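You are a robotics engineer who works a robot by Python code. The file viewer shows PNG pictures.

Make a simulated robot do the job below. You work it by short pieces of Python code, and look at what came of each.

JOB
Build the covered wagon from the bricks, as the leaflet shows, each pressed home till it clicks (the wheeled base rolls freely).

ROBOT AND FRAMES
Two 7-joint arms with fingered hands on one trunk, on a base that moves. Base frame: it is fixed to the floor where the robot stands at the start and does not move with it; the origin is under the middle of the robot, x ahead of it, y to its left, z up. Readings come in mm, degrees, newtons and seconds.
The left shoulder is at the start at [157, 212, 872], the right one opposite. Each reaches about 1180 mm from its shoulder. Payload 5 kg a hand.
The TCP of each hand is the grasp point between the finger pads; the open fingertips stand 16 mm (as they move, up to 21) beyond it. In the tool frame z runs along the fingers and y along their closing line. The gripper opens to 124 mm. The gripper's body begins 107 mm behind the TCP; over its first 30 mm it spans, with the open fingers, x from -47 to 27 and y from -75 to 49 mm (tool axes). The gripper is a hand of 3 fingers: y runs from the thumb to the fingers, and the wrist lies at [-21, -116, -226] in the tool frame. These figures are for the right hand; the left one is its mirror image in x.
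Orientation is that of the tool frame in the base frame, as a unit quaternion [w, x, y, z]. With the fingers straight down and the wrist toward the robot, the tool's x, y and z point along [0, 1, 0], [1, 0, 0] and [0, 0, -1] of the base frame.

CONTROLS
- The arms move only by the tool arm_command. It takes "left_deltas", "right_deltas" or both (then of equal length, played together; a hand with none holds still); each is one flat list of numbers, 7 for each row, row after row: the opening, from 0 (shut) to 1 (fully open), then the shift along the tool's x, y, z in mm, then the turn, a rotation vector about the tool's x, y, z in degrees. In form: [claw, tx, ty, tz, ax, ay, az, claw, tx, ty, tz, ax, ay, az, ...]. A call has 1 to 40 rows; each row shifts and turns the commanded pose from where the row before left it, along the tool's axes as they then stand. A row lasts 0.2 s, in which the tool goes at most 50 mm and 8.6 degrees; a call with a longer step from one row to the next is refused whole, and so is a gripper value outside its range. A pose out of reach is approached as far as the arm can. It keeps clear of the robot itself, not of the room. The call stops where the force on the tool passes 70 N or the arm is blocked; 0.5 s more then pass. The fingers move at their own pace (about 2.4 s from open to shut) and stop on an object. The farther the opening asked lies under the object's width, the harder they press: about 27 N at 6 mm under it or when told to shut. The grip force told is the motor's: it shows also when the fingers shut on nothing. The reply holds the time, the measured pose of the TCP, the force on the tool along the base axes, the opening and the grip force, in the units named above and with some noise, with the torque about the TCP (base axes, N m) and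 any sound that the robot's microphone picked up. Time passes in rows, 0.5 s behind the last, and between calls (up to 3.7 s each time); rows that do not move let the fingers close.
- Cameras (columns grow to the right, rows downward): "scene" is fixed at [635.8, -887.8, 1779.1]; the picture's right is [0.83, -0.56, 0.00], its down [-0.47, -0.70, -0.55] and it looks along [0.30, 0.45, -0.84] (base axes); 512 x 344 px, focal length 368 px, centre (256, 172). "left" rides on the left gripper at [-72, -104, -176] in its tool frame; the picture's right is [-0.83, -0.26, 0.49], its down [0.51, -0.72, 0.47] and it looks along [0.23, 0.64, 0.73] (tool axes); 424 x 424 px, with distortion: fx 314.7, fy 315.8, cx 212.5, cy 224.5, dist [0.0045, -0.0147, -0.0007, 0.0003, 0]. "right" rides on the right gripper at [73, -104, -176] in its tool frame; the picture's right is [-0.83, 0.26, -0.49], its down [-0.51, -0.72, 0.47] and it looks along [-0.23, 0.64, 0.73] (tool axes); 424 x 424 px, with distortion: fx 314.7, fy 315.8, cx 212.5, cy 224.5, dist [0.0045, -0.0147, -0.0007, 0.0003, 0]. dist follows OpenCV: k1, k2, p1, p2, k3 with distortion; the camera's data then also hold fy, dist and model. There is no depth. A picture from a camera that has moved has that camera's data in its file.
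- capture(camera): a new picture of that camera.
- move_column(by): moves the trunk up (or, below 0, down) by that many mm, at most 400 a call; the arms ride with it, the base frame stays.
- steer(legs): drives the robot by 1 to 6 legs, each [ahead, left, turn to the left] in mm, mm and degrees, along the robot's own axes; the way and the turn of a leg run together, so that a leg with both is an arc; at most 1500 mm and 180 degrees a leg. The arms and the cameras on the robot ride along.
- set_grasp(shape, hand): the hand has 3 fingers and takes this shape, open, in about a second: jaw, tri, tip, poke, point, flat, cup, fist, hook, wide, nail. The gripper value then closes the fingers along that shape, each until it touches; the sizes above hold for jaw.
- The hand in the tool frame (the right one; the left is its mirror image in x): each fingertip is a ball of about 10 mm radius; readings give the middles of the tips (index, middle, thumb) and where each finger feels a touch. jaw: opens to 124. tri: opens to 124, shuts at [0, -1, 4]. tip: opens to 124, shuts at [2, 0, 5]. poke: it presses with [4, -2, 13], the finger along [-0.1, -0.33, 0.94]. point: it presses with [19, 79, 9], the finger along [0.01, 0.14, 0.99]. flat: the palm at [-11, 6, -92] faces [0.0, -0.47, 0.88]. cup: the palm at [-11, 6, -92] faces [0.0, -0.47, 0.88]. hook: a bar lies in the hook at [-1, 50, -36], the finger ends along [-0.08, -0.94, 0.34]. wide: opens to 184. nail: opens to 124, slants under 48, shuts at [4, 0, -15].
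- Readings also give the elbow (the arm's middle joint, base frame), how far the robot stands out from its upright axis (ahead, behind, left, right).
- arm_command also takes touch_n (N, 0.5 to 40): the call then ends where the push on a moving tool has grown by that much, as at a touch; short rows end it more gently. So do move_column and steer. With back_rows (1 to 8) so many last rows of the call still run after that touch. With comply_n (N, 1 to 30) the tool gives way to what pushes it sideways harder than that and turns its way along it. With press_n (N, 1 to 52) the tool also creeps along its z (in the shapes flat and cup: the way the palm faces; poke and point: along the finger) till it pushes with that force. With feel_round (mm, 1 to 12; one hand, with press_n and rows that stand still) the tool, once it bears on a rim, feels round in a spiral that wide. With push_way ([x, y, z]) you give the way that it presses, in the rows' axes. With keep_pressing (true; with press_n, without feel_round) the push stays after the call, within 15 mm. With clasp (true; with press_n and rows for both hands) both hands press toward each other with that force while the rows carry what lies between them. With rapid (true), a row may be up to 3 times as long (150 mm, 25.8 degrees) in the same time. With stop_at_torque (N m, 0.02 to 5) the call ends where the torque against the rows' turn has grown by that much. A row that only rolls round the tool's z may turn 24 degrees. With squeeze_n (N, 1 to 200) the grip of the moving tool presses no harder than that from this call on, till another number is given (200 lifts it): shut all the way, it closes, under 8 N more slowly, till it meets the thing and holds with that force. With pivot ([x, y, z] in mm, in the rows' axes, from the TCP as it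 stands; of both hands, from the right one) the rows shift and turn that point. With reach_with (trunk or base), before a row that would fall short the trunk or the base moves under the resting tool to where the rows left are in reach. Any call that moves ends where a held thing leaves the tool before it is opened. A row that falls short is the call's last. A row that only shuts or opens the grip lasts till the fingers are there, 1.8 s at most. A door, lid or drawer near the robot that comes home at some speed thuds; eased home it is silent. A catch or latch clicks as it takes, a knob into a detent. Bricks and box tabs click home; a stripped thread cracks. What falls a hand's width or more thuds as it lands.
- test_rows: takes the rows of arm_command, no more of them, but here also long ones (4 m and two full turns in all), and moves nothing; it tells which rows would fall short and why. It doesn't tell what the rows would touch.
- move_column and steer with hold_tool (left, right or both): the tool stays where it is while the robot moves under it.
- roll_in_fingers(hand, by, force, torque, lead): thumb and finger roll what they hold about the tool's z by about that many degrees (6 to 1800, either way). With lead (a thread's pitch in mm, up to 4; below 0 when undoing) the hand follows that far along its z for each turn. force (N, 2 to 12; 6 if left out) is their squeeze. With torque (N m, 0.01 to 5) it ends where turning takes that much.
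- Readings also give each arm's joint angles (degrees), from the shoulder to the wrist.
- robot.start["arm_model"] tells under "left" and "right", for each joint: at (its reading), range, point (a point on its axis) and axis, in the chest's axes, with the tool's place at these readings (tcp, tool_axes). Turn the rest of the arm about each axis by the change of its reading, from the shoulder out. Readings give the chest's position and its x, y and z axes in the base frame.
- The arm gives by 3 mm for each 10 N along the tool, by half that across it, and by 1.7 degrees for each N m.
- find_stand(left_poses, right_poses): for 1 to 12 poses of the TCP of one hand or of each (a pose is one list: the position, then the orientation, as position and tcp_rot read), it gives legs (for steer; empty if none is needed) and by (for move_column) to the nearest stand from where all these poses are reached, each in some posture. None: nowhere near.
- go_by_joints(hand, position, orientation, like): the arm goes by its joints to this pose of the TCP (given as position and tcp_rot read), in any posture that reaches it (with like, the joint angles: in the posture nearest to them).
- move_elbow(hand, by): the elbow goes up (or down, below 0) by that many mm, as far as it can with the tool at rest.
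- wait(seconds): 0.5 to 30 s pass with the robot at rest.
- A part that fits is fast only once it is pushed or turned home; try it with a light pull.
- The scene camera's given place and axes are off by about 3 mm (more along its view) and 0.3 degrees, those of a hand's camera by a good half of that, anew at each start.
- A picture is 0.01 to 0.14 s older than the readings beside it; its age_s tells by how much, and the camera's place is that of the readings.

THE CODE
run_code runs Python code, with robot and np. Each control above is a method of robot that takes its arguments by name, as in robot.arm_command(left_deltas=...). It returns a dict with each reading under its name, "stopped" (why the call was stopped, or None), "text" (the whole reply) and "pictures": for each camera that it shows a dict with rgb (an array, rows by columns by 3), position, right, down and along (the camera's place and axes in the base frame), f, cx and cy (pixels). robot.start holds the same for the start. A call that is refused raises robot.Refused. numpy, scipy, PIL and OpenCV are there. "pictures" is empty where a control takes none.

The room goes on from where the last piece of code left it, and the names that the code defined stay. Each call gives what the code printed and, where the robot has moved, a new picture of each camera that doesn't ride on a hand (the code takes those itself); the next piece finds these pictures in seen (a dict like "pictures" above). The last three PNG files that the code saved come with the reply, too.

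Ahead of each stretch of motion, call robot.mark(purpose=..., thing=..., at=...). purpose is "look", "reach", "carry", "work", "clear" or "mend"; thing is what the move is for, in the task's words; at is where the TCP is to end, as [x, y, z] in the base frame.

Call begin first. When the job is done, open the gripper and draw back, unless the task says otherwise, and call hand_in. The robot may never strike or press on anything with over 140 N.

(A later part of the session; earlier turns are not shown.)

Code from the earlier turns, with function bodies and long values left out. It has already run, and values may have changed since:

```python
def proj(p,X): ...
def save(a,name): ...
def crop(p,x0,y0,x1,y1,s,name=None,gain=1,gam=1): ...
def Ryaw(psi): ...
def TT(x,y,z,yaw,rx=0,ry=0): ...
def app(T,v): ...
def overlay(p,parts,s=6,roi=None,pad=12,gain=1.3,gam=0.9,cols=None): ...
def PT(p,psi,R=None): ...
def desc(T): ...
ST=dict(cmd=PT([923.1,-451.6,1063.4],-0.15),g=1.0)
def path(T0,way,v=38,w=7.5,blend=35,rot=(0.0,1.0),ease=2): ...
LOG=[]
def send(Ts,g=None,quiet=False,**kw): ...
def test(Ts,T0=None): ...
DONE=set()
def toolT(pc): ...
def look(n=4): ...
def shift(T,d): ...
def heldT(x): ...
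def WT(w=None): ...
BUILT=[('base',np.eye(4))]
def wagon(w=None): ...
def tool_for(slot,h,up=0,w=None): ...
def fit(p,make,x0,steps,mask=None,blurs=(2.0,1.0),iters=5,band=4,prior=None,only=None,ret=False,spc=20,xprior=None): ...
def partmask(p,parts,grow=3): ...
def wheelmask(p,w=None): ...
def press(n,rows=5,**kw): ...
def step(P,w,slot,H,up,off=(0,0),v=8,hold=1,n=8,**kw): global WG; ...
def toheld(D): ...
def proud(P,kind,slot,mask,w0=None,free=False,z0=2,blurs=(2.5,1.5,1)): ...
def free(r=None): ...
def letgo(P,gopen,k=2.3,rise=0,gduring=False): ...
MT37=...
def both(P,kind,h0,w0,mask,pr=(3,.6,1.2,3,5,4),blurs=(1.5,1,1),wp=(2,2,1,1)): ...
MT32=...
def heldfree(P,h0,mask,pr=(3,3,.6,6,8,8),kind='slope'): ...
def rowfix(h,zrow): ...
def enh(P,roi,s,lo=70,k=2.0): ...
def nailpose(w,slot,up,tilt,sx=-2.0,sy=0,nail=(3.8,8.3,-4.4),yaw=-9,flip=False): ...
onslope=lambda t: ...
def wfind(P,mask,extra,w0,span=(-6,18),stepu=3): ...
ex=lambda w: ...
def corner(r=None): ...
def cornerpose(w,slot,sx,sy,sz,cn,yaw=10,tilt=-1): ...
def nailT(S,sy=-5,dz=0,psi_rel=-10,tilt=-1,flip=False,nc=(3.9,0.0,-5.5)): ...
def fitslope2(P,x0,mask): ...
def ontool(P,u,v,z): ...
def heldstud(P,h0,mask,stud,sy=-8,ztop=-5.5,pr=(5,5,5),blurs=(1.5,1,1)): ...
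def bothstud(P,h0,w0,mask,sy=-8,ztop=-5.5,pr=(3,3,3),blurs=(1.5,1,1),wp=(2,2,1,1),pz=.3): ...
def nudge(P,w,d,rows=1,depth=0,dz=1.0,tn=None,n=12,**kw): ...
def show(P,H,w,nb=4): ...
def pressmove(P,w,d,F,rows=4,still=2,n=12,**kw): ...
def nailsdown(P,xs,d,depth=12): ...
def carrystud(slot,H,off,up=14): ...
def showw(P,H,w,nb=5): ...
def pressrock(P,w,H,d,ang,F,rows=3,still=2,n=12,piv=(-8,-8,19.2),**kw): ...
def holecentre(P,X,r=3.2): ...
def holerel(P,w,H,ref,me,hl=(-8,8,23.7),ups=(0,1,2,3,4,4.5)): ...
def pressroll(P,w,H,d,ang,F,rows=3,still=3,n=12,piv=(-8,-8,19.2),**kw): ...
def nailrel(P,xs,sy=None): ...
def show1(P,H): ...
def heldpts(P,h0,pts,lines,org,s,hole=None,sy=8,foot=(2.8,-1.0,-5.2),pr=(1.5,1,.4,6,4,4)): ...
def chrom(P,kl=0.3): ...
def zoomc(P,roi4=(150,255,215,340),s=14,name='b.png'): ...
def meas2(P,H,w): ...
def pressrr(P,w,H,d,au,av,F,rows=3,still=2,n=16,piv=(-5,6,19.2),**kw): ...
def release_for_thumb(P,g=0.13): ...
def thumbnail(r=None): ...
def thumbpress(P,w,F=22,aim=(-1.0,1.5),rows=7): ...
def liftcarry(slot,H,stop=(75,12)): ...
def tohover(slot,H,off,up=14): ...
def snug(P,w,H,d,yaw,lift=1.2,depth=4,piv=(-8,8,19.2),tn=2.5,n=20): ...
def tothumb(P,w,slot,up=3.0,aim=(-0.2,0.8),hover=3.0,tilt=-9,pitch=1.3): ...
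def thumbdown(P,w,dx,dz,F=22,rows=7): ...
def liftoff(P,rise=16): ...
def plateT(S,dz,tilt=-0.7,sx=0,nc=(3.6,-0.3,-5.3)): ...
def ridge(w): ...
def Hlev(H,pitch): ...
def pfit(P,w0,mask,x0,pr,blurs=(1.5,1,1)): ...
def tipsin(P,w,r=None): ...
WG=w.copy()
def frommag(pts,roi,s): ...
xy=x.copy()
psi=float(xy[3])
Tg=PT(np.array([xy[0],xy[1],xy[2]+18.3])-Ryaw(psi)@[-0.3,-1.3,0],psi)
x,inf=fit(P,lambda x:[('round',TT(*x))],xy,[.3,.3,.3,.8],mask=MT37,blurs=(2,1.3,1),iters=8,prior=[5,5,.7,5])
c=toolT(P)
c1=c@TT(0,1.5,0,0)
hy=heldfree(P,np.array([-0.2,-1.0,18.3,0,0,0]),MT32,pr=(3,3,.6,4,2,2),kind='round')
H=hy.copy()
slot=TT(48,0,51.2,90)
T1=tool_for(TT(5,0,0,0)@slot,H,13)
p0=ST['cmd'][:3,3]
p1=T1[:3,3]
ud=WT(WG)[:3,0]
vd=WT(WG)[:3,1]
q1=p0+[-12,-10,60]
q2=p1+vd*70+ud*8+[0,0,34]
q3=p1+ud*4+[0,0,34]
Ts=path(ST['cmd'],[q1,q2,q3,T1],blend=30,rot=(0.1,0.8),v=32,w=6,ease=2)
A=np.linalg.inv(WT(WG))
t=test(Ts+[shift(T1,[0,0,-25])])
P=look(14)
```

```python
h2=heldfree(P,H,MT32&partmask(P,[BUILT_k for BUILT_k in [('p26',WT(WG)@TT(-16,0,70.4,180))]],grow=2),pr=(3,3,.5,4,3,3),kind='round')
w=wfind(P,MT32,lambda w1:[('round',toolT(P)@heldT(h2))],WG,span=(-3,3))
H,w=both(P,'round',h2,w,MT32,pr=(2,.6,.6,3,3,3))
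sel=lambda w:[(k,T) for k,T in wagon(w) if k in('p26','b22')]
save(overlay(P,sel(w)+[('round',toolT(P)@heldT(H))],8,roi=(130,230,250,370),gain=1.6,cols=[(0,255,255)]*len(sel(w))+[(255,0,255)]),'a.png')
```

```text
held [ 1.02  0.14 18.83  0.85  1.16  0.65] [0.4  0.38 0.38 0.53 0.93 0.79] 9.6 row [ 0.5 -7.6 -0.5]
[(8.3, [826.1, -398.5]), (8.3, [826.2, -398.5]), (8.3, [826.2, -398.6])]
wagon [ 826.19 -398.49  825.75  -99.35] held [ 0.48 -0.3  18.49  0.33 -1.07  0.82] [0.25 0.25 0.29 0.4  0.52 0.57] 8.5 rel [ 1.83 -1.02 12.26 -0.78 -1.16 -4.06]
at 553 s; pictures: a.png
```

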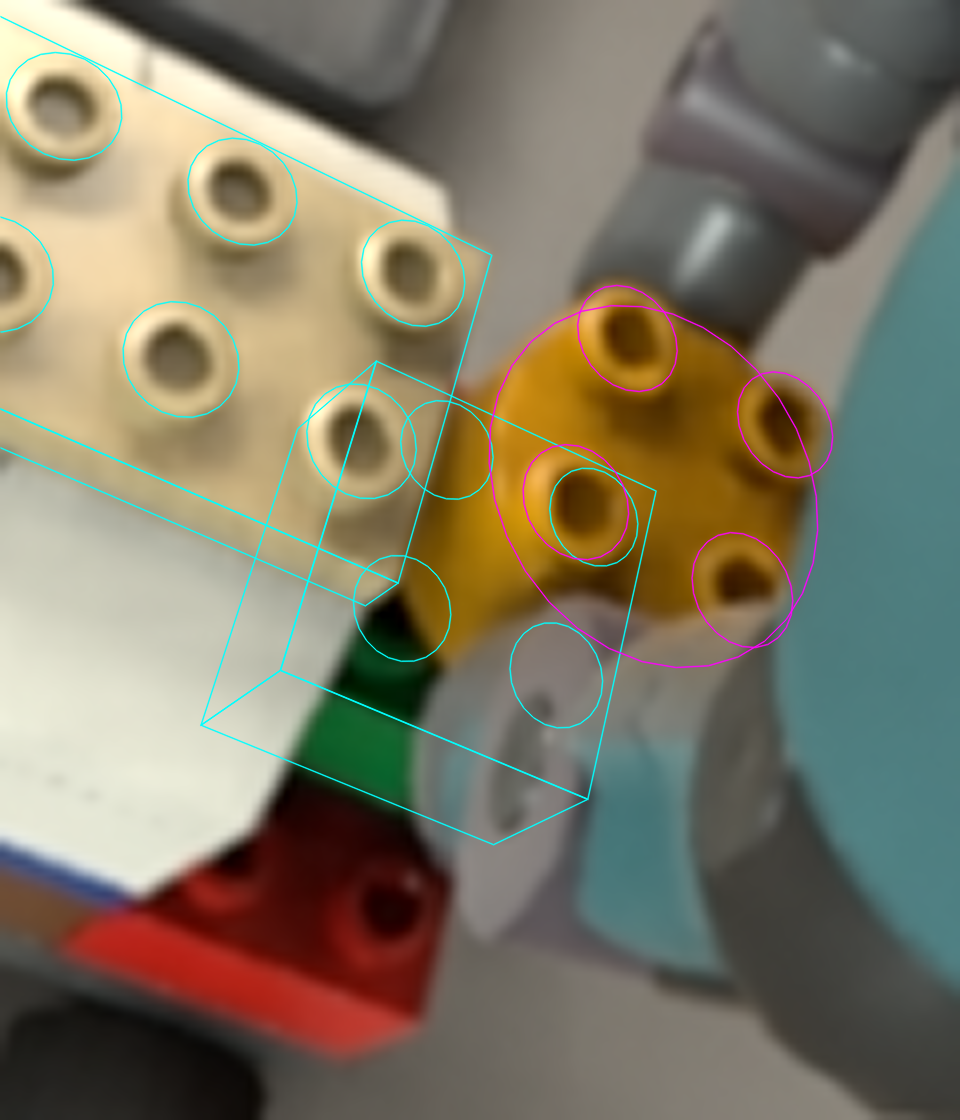

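```python
Hc=H.copy(); Hc[4]*=.5; Hc[5]*=.5; Hc[1]-=0.2
P=step(P,w,slot,Hc,7.0,off=(0.8,-0.2),v=3,n=20)
H,w=both(P,'round',H,w,MT32,pr=(2,.5,.5,3,2,2))
save(overlay(P,sel(w)+[('round',toolT(P)@heldT(H))],8,roi=(130,230,250,370),gain=1.6,cols=[(0,255,255)]*len(sel(w))+[(255,0,255)]),'a.png')
```

```text
553.6 | [818.0, -450.2, 903.2] | [-0.2, 0.2, -0.1] | [0.01, -0.01, -0.05] | 25.4 | 27.3 | [[3.4, 20.7, 5.2], [-13.2, -2.7, -72.2], [0.4, -23.8, 3.1]] | [2.1, 57.0, 21.0, 128.6, 43.3, -73.2, 33.0] stopped: None {'right_touch': [[1.5, 14.9, 5.1], None, [0.0, -15.7, 2.5]], "right joints allow a turn about the tool's z of": [60.0, -220.0]}
wagon [ 825.45 -398.6   826.19  -99.36] held [ 0.66 -0.09 18.76  0.21 -0.19  0.9 ] [0.26 0.2  0.29 0.38 0.57 0.51] 8.3 rel [ 2.32  0.89  7.46 -0.63  0.2  -0.35]
at 554 s; pictures: scene, a.png
```

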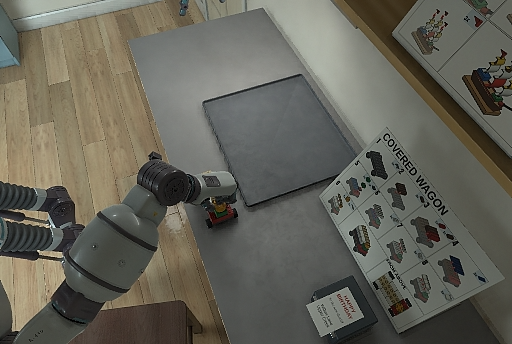

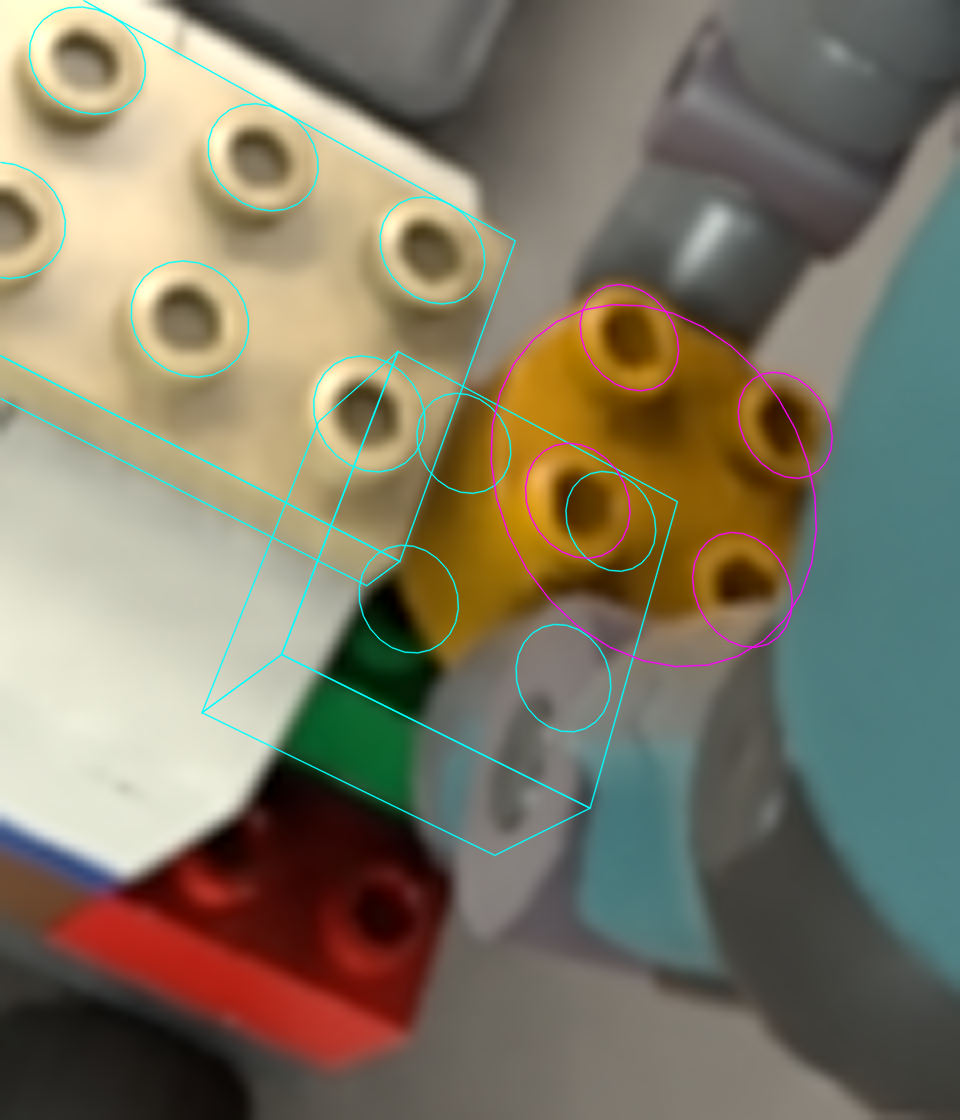

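```python
robot.mark(purpose="work",thing=ST['thing'],at=tool_for(slot,H,0,w)[:3,3].round().tolist())
WG=w.copy()
P=nudge(P,w,[-1.6,-0.5,-1.2],rows=2,depth=8,dz=1.0,tn=3,n=20)
H,w=both(P,'round',H,w,MT32,pr=(2,.5,.5,3,3,2))
save(overlay(P,sel(w)+[('round',toolT(P)@heldT(H))],8,roi=(130,230,250,370),gain=1.6,cols=[(0,255,255)]*len(sel(w))+[(255,0,255)]),'a.png')
```

```text
556.0 | [816.7, -446.7, 897.0] | [-0.3, 1.0, 0.3] | [-0.02, 0.02, 0.05] | 25.9 | 26.8 | [[4.1, 20.8, 5.4], [-13.2, -2.7, -72.2], [2.5, -24.0, 2.9]] | [2.0, 56.6, 20.4, 128.6, 42.7, -72.8, 33.0] stopped: stopped in row 10 (right hand): the force on the tool changed by as much as was asked; the commanded pose now lies on the row's line, as far along as the tool got {'right_touch': [[2.7, 14.5, 4.2], None, [1.9, -15.8, 3.0]], "right joints allow a turn about the tool's z of": [60.0, -220.0], 'stopped in row 10 (right hand)': "the force on the tool changed by as much as was asked; the commanded pose now lies on the row's line, as far along as the tool got"}
wagon [ 826.16 -398.25  825.27 -100.06] held [ 0.58 -0.15 18.95 -0.78 -2.12  1.73] [0.25 0.26 0.28 0.37 0.6  0.58] 8.4 rel [ 1.19  0.42  1.59 -1.5  -1.76 -0.63]
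at 556 s; pictures: scene, a.png
```

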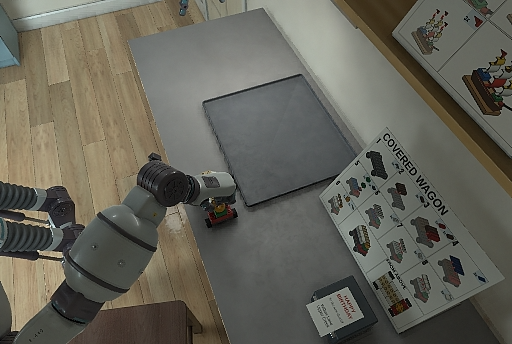

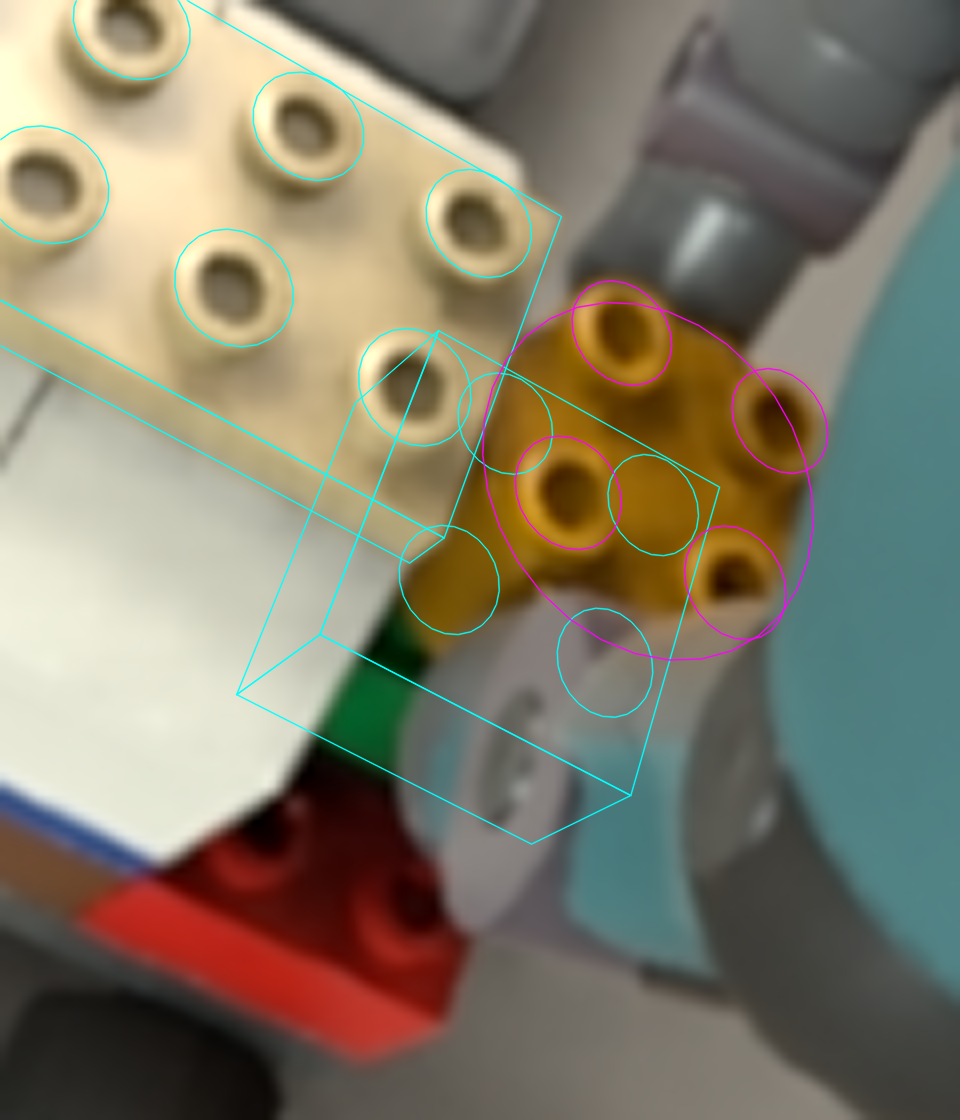

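```python
WG=w.copy()
r=press(18,6); P=look(16); ST['cmd']=toolT(P); print('HEARD',r.get('heard'))
H2,w=both(P,'round',H,w,MT32,pr=(2,.5,1,3,3,3))
x=proud(P,'round',slot,MT32,w,z0=1)
save(overlay(P,sel(x[:4])+[('round',WT(x[:4])@TT(0,0,x[4],0)@slot)],8,roi=(130,230,250,370),gain=1.6,cols=[(0,255,255)]*len(sel(w))+[(255,0,255)]),'a.png')
```

```text
557.8 | [817.0, -446.9, 892.8] | [-4.8, -0.4, 17.9] | [0.06, 0.06, -0.08] | 26.2 | 27.1 | [[2.9, 21.6, 4.7], [-13.2, -2.7, -72.2], [2.5, -24.0, 2.9]] | [1.9, 56.2, 19.9, 128.2, 41.9, -72.0, 32.8] stopped: None {'left_mean force': [0.05, -0.03, 0.04], 'right_mean force': [-2.89, 0.58, 12.79], 'right_touch': [[3.9, 15.2, 5.0], None, [1.9, -17.2, 3.4]], "right joints allow a turn about the tool's z of": [60.0, -220.0], 'heard': 'click'}
HEARD click
wagon [ 823.51 -399.81  825.75 -100.14] held [-0.49 -0.09 18.86 -0.51 -2.4   2.03] [0.36 0.27 0.38 0.38 0.78 0.54] 8.0 rel [ 1.49  0.94 -2.87 -1.41 -1.98 -0.33]
wagon [ 823.59 -399.84  825.59 -100.12] part up [-0.54] [0.11] 8.0
at 558 s; pictures: scene, a.png
```

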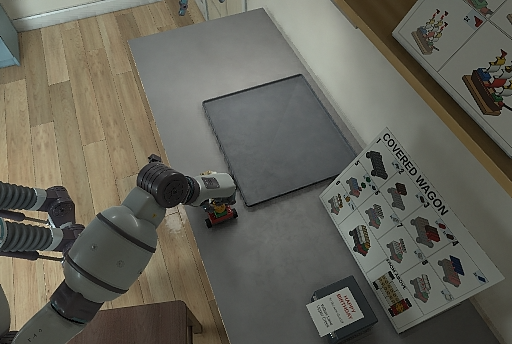

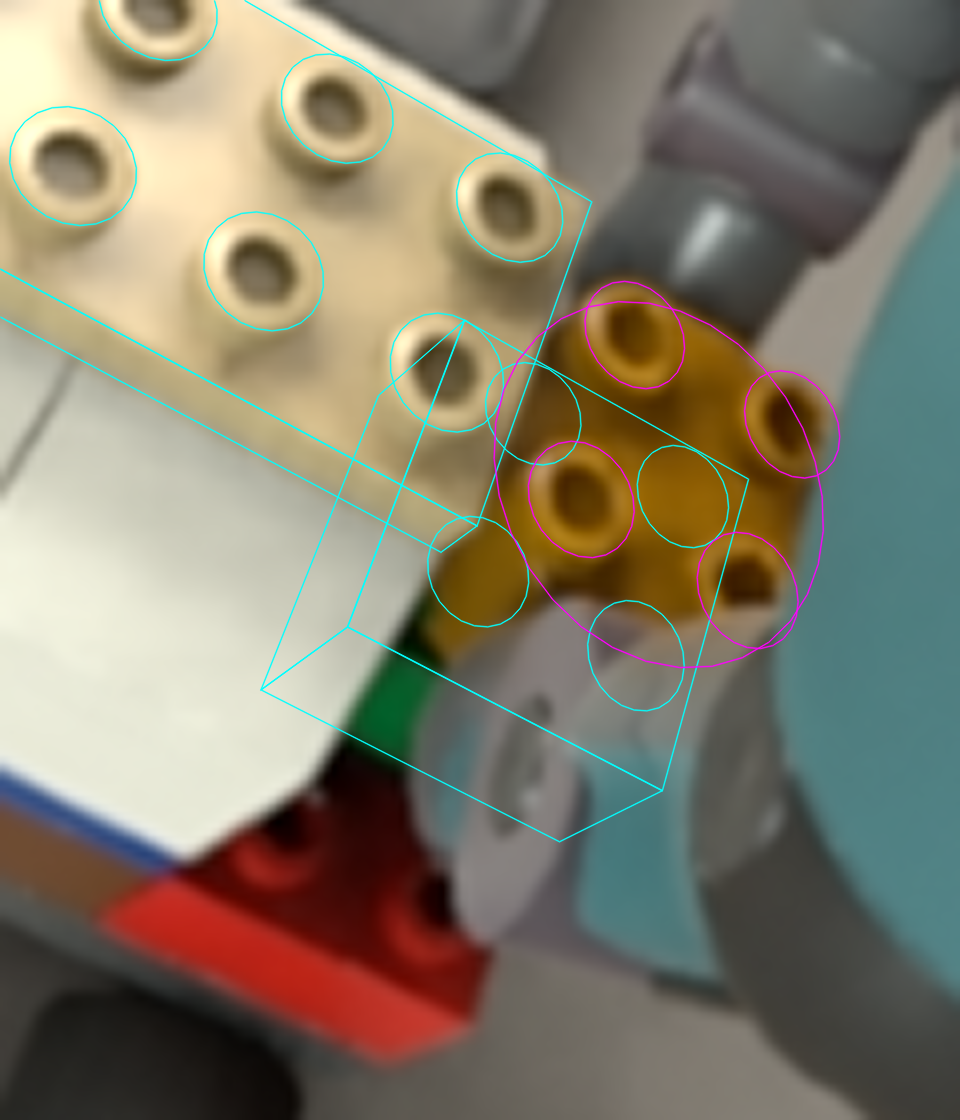

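```python
w=x[:4].copy(); WG=w.copy(); BUILT.append(('round',slot.copy())); DONE.add('yellow')
letgo(P,0.42,k=3.0)
P=look(8); ST['cmd']=toolT(P); print(desc(toolT(P)),ST['r']['right_fingertips'])
save(crop(P,20,130,300,424,4,gain=1.3),'a.png')
```

```text
letgo [816.6, -448.6, 890.8] [0.6, -0.4, 0.2] 53.6 None None
[ 816.54 -448.18  891.35   -9.87   -0.49    0.52] [[0.5, 36.3, 4.9], [-12.6, -4.4, -57.7], [-0.3, -37.3, 3.7]]
at 560 s; pictures: scene, a.png
```

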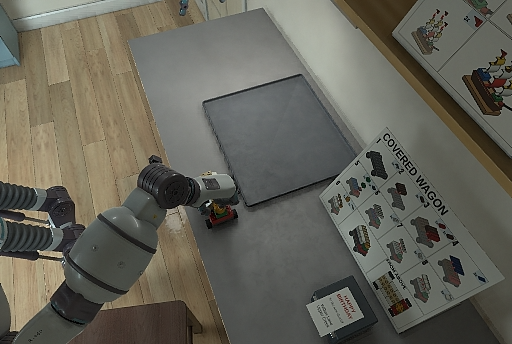

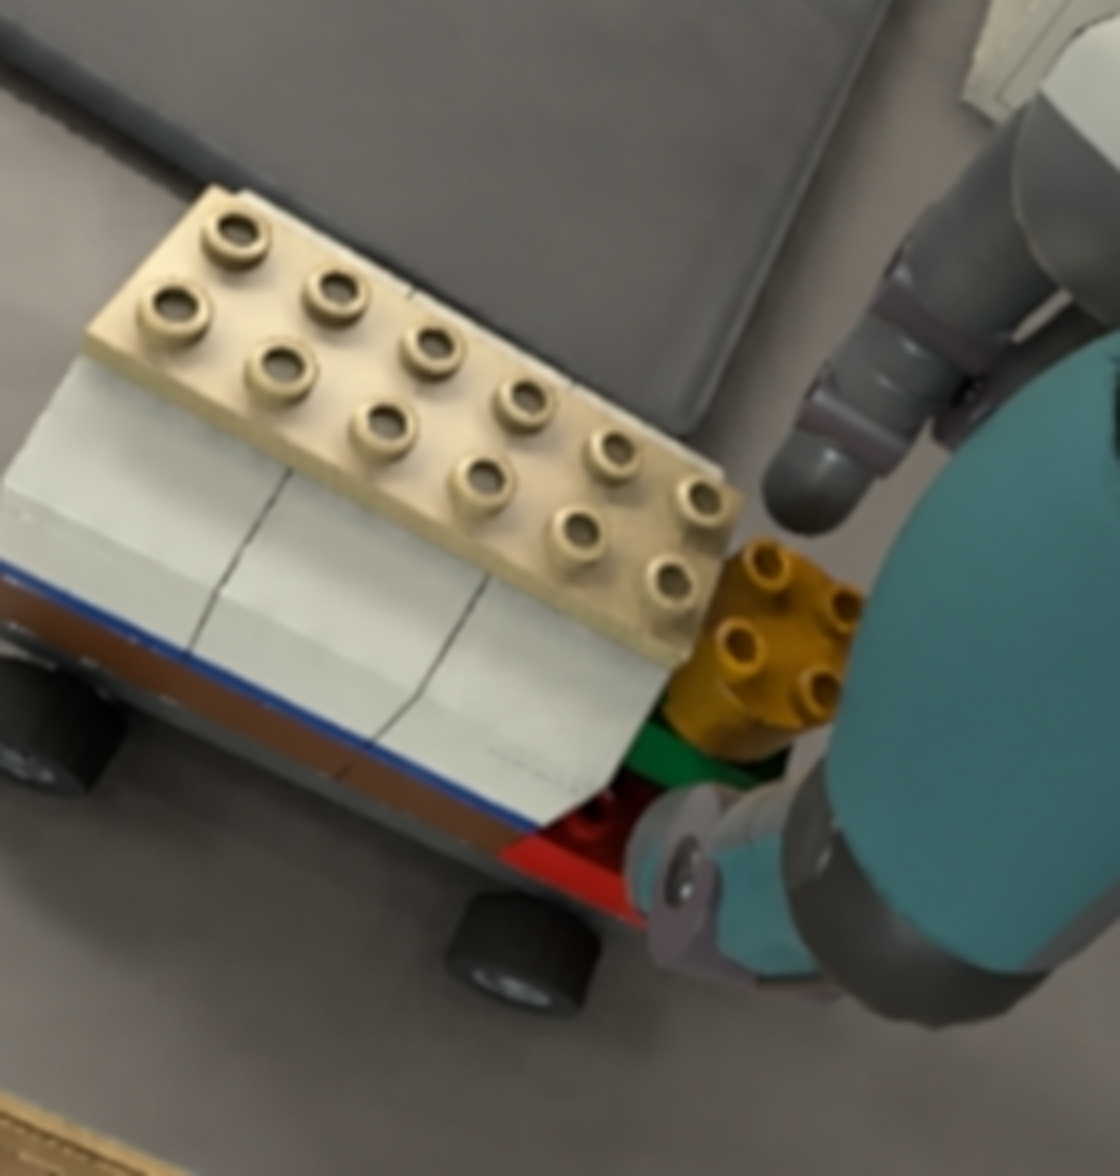

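```python
c=toolT(P); ud=WT(WG)[:3,0]; vd=WT(WG)[:3,1]
C=np.array([app(WT(WG),np.array(q,float)) for q in [(-64,-45,-10),(64,-45,-10),(-64,32,60),(64,16,75),(64,32,19)]])
for du,dv,dz in [(30,-70,110),(50,-70,110),(50,-40,120),(70,-60,100),(20,-100,130)]:
    T1=shift(c,ud*du+vd*dv+[0,0,dz]); Cc=np.array([app(c@np.linalg.inv(T1),q) for q in C])
    Ts=path(c,[c[:3,3]+ud*5+[0,0,60],T1],blend=30,v=30)
    print((du,dv,dz),T1[:3,3].round(),proj(P,Cc).round().tolist(),test(Ts).split('\n')[0])
```

```text
(30, -70, 110) [ 742. -465. 1001.] [[19.0, 267.0], [127.0, 321.0], [70.0, 182.0], [175.0, 248.0], [161.0, 257.0]] every row is in reach
(50, -70, 110) [ 739. -485. 1001.] [[0.0, 258.0], [111.0, 313.0], [52.0, 172.0], [159.0, 238.0], [147.0, 249.0]] every row is in reach
(50, -40, 120) [ 768. -490. 1011.] [[-21.0, 285.0], [96.0, 340.0], [33.0, 196.0], [145.0, 265.0], [134.0, 272.0]] every row is in reach
(70, -60, 100) [ 745. -507.  991.] [[-27.0, 252.0], [93.0, 310.0], [27.0, 161.0], [142.0, 231.0], [131.0, 244.0]] every row is in reach
(20, -100, 130) [ 715. -450. 1021.] [[43.0, 257.0], [140.0, 306.0], [89.0, 180.0], [184.0, 240.0], [170.0, 249.0]] every row is in reach
at 560 s; pictures: scene
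```

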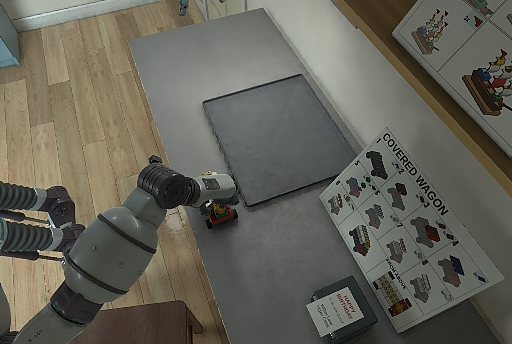

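```python
T1=shift(c,ud*30+vd*-100+[0,0,115]); ST['cmd']=c
robot.mark(purpose="clear",thing="covered wagon",at=T1[:3,3].round().tolist())
Ts=path(c,[c[:3,3]+ud*5+[0,0,66],T1],blend=28,v=22,ease=2)
t=test(Ts); assert t.startswith('every row'),t
r=send(Ts+[Ts[-1]],g=[0.42]*2+[1.0]*(len(Ts)-1)); assert free(r)
P=look(20); print(desc(toolT(P)))
save(crop(P,10,140,230,360,5,gain=1.25),'a.png')
S=[robot.capture(camera='scene')['pictures']['scene'] for i in range(12)]
sc=dict(S[0]); sc['rgb']=np.mean([s['rgb'].astype(np.float32) for s in S],0)
save(np.hstack([crop(sc,180,160,260,240,9,gain=1.6),crop(sc,338,212,418,292,9,gain=1.4)]),'b.png')
```

```text
562.2 | [713.5, -460.5, 1005.6] | [-0.4, -0.2, 0.6] | [-0.03, -0.02, 0.02] | 116.6 | 0.1 | [[-0.6, 69.9, 4.0], [-12.7, -3.8, -56.9], [-1.1, -72.1, 1.8]] | [-8.0, 49.7, 47.8, 141.2, 55.9, -86.6, 25.7] stopped: None {"right joints allow a turn about the tool's z of": [10.0, -220.0]}
[ 713.59 -460.12 1005.38   -9.85   -0.43    0.39]
at 578 s; pictures: scene, a.png, b.png
```

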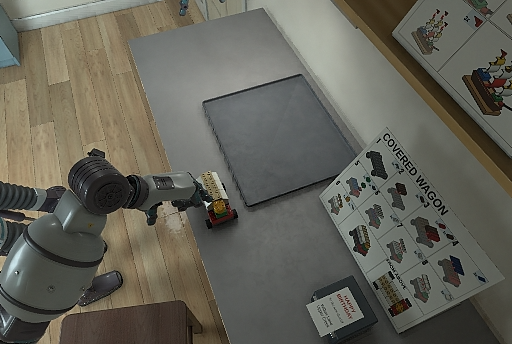

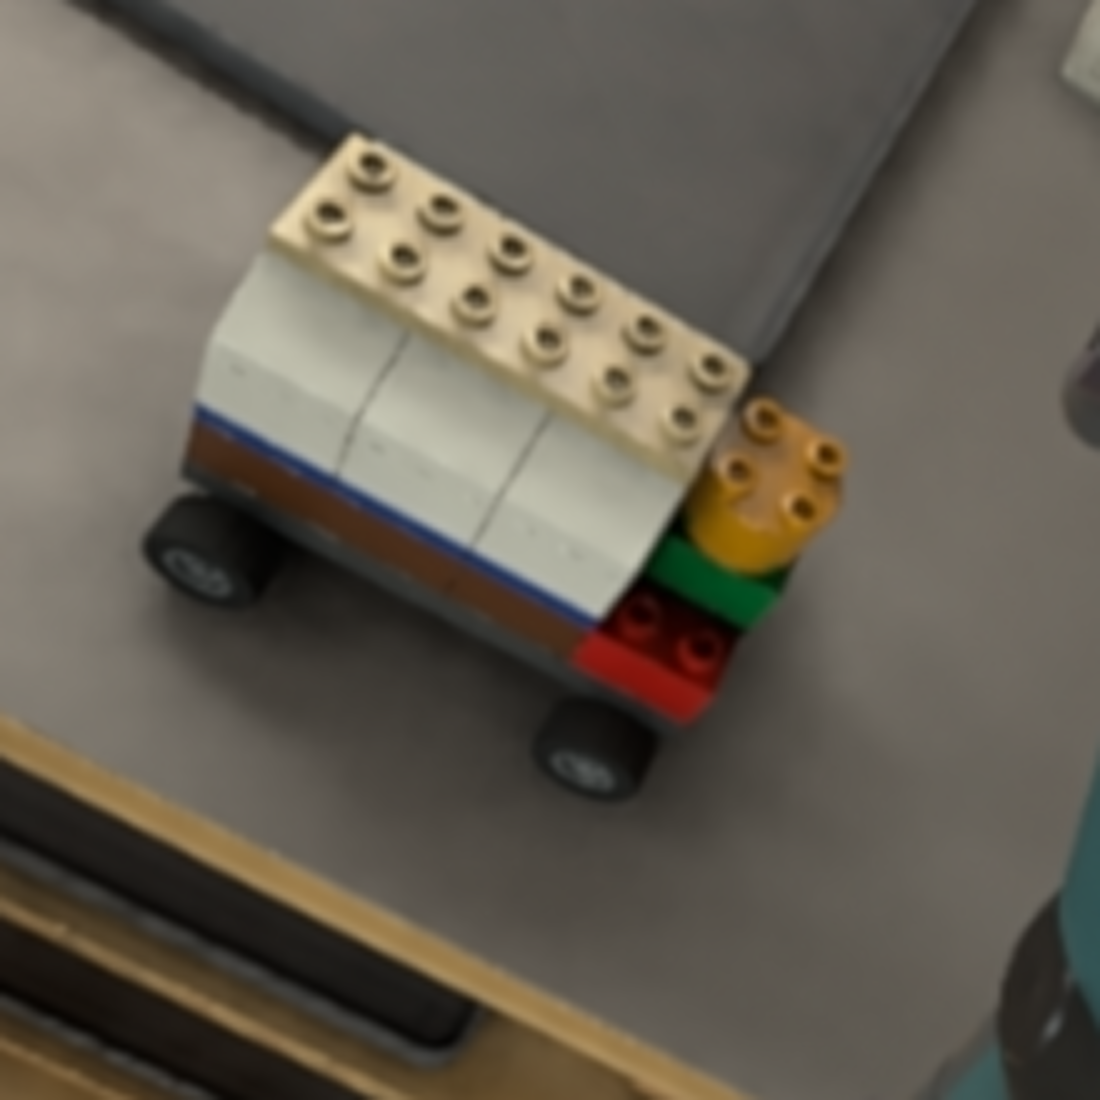

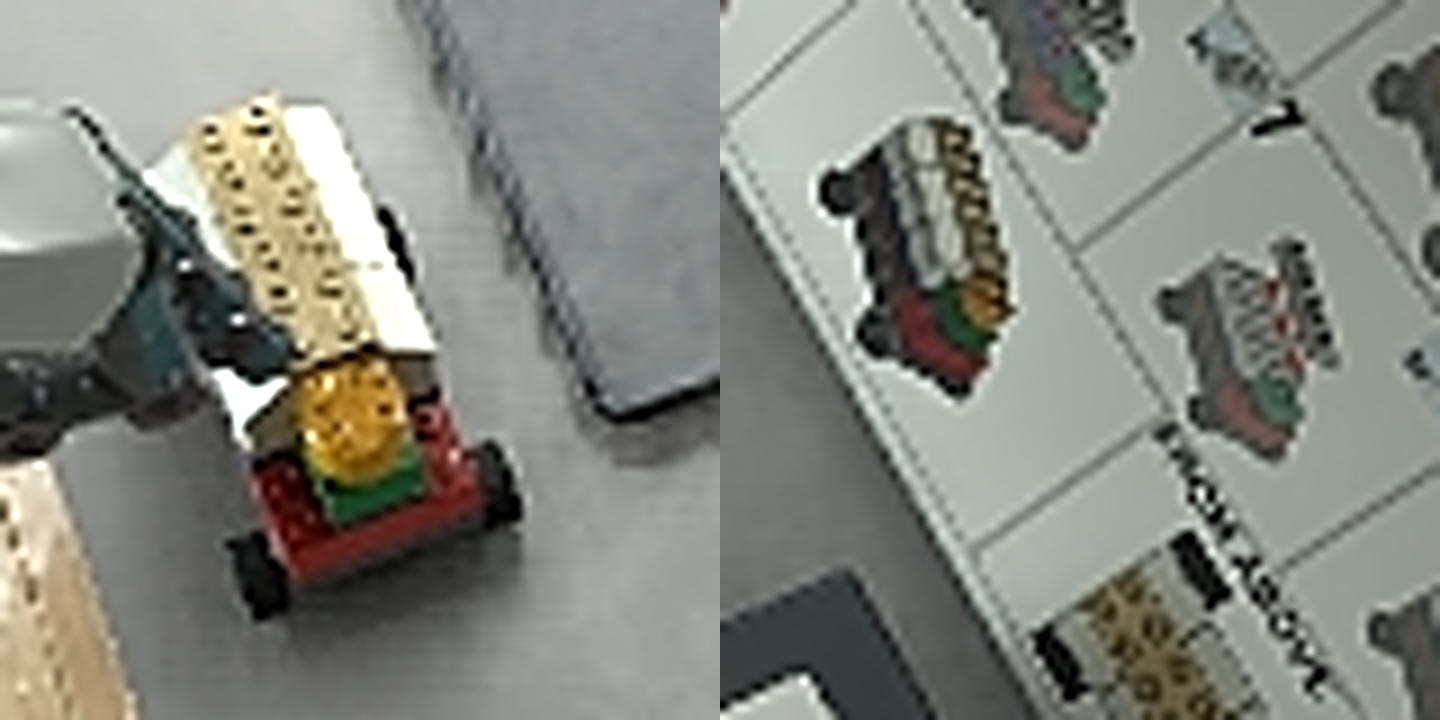

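```python
print('clicks',[(r['clock'],r['heard']) for r in LOG if r.get('heard')], len(BUILT))
P2=look(16); M=np.ones((424,424),bool); M[:,200:]=False
for Q in (P,P2):
    x,inf=fit(Q,lambda x:wagon(x),WG,[.3,.3,.3,.4],mask=M&wheelmask(Q,WG),prior=(5,5,2,2),blurs=(2,1),iters=6); print(x.round(2),inf['rms'])
wf=x.copy(); A=wagon(wf); n=len(A)
def lay(x):
    B=wagon(x[:4]); out=[]
    for k,T in B:
        dz={'p26':x[4],'round':x[5],'slope':x[6]}.get(k,0); out.append((k,shift(T,[0,0,dz])))
    return out
x,inf=fit(P2,lay,list(wf)+[0,0,0],[.3,.3,.3,.4,.3,.3,.3],mask=M&wheelmask(P2,wf),prior=(5,5,2,2,4,4,4),blurs=(1.5,1),iters=6); print('tan,yellow,slopes proud by',x[4:].round(2),inf['sd'][4:],inf['rms'])
vis=[(k,T) for k,T in A if k in('p26','round')]
save(overlay(P2,vis,6,roi=(30,155,190,310),gain=1.25),'a.png')
s0=robot.start['pictures']['scene']; save(np.hstack([crop(s0,0,0,512,344,1.5,gain=1.2),crop(sc,0,0,512,344,1.5,gain=1.2)]),'b.png')
```

```text
clicks [(25.1, 'click'), (65.4, 'click'), (86.5, 'click'), (128.4, 'click'), (153.6, 'click'), (196.4, 'click'), (217.6, 'click'), (242.5, 'click'), (260.6, 'click'), (275.3, 'click'), (298.1, 'click'), (316.6, 'click'), (356.3, 'click'), (378.1, 'click'), (406.3, 'click'), (435.4, 'click'), (465.1, 'click'), (499.2, 'click'), (528.5, 'click'), (557.8, 'click')] 21
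[ 824.92 -401.15  825.66  -99.97] 6.3
[ 825.4  -401.21  824.95 -100.  ] 6.5
tan,yellow,slopes proud by [ 0.22 -0.14  0.7 ] [0.09 0.16 0.13] 6.3
at 588 s; pictures: a.png, b.png
```

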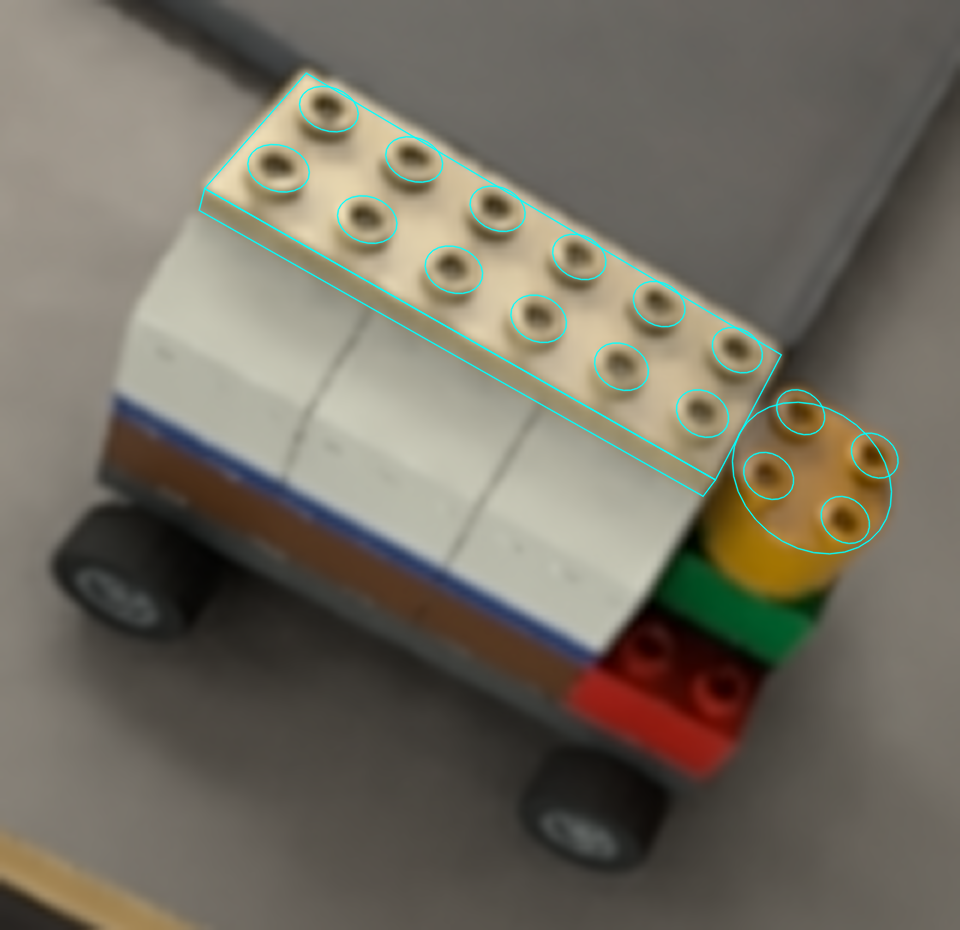

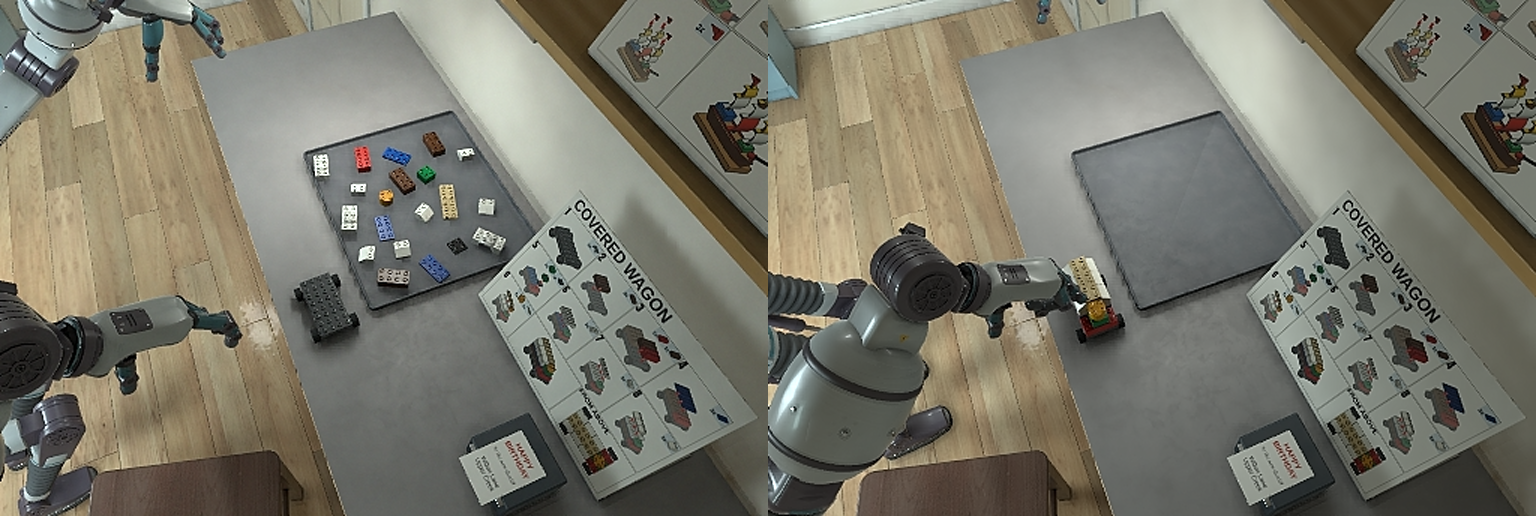

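Request:
hand_in()

```text
Handed in.
```

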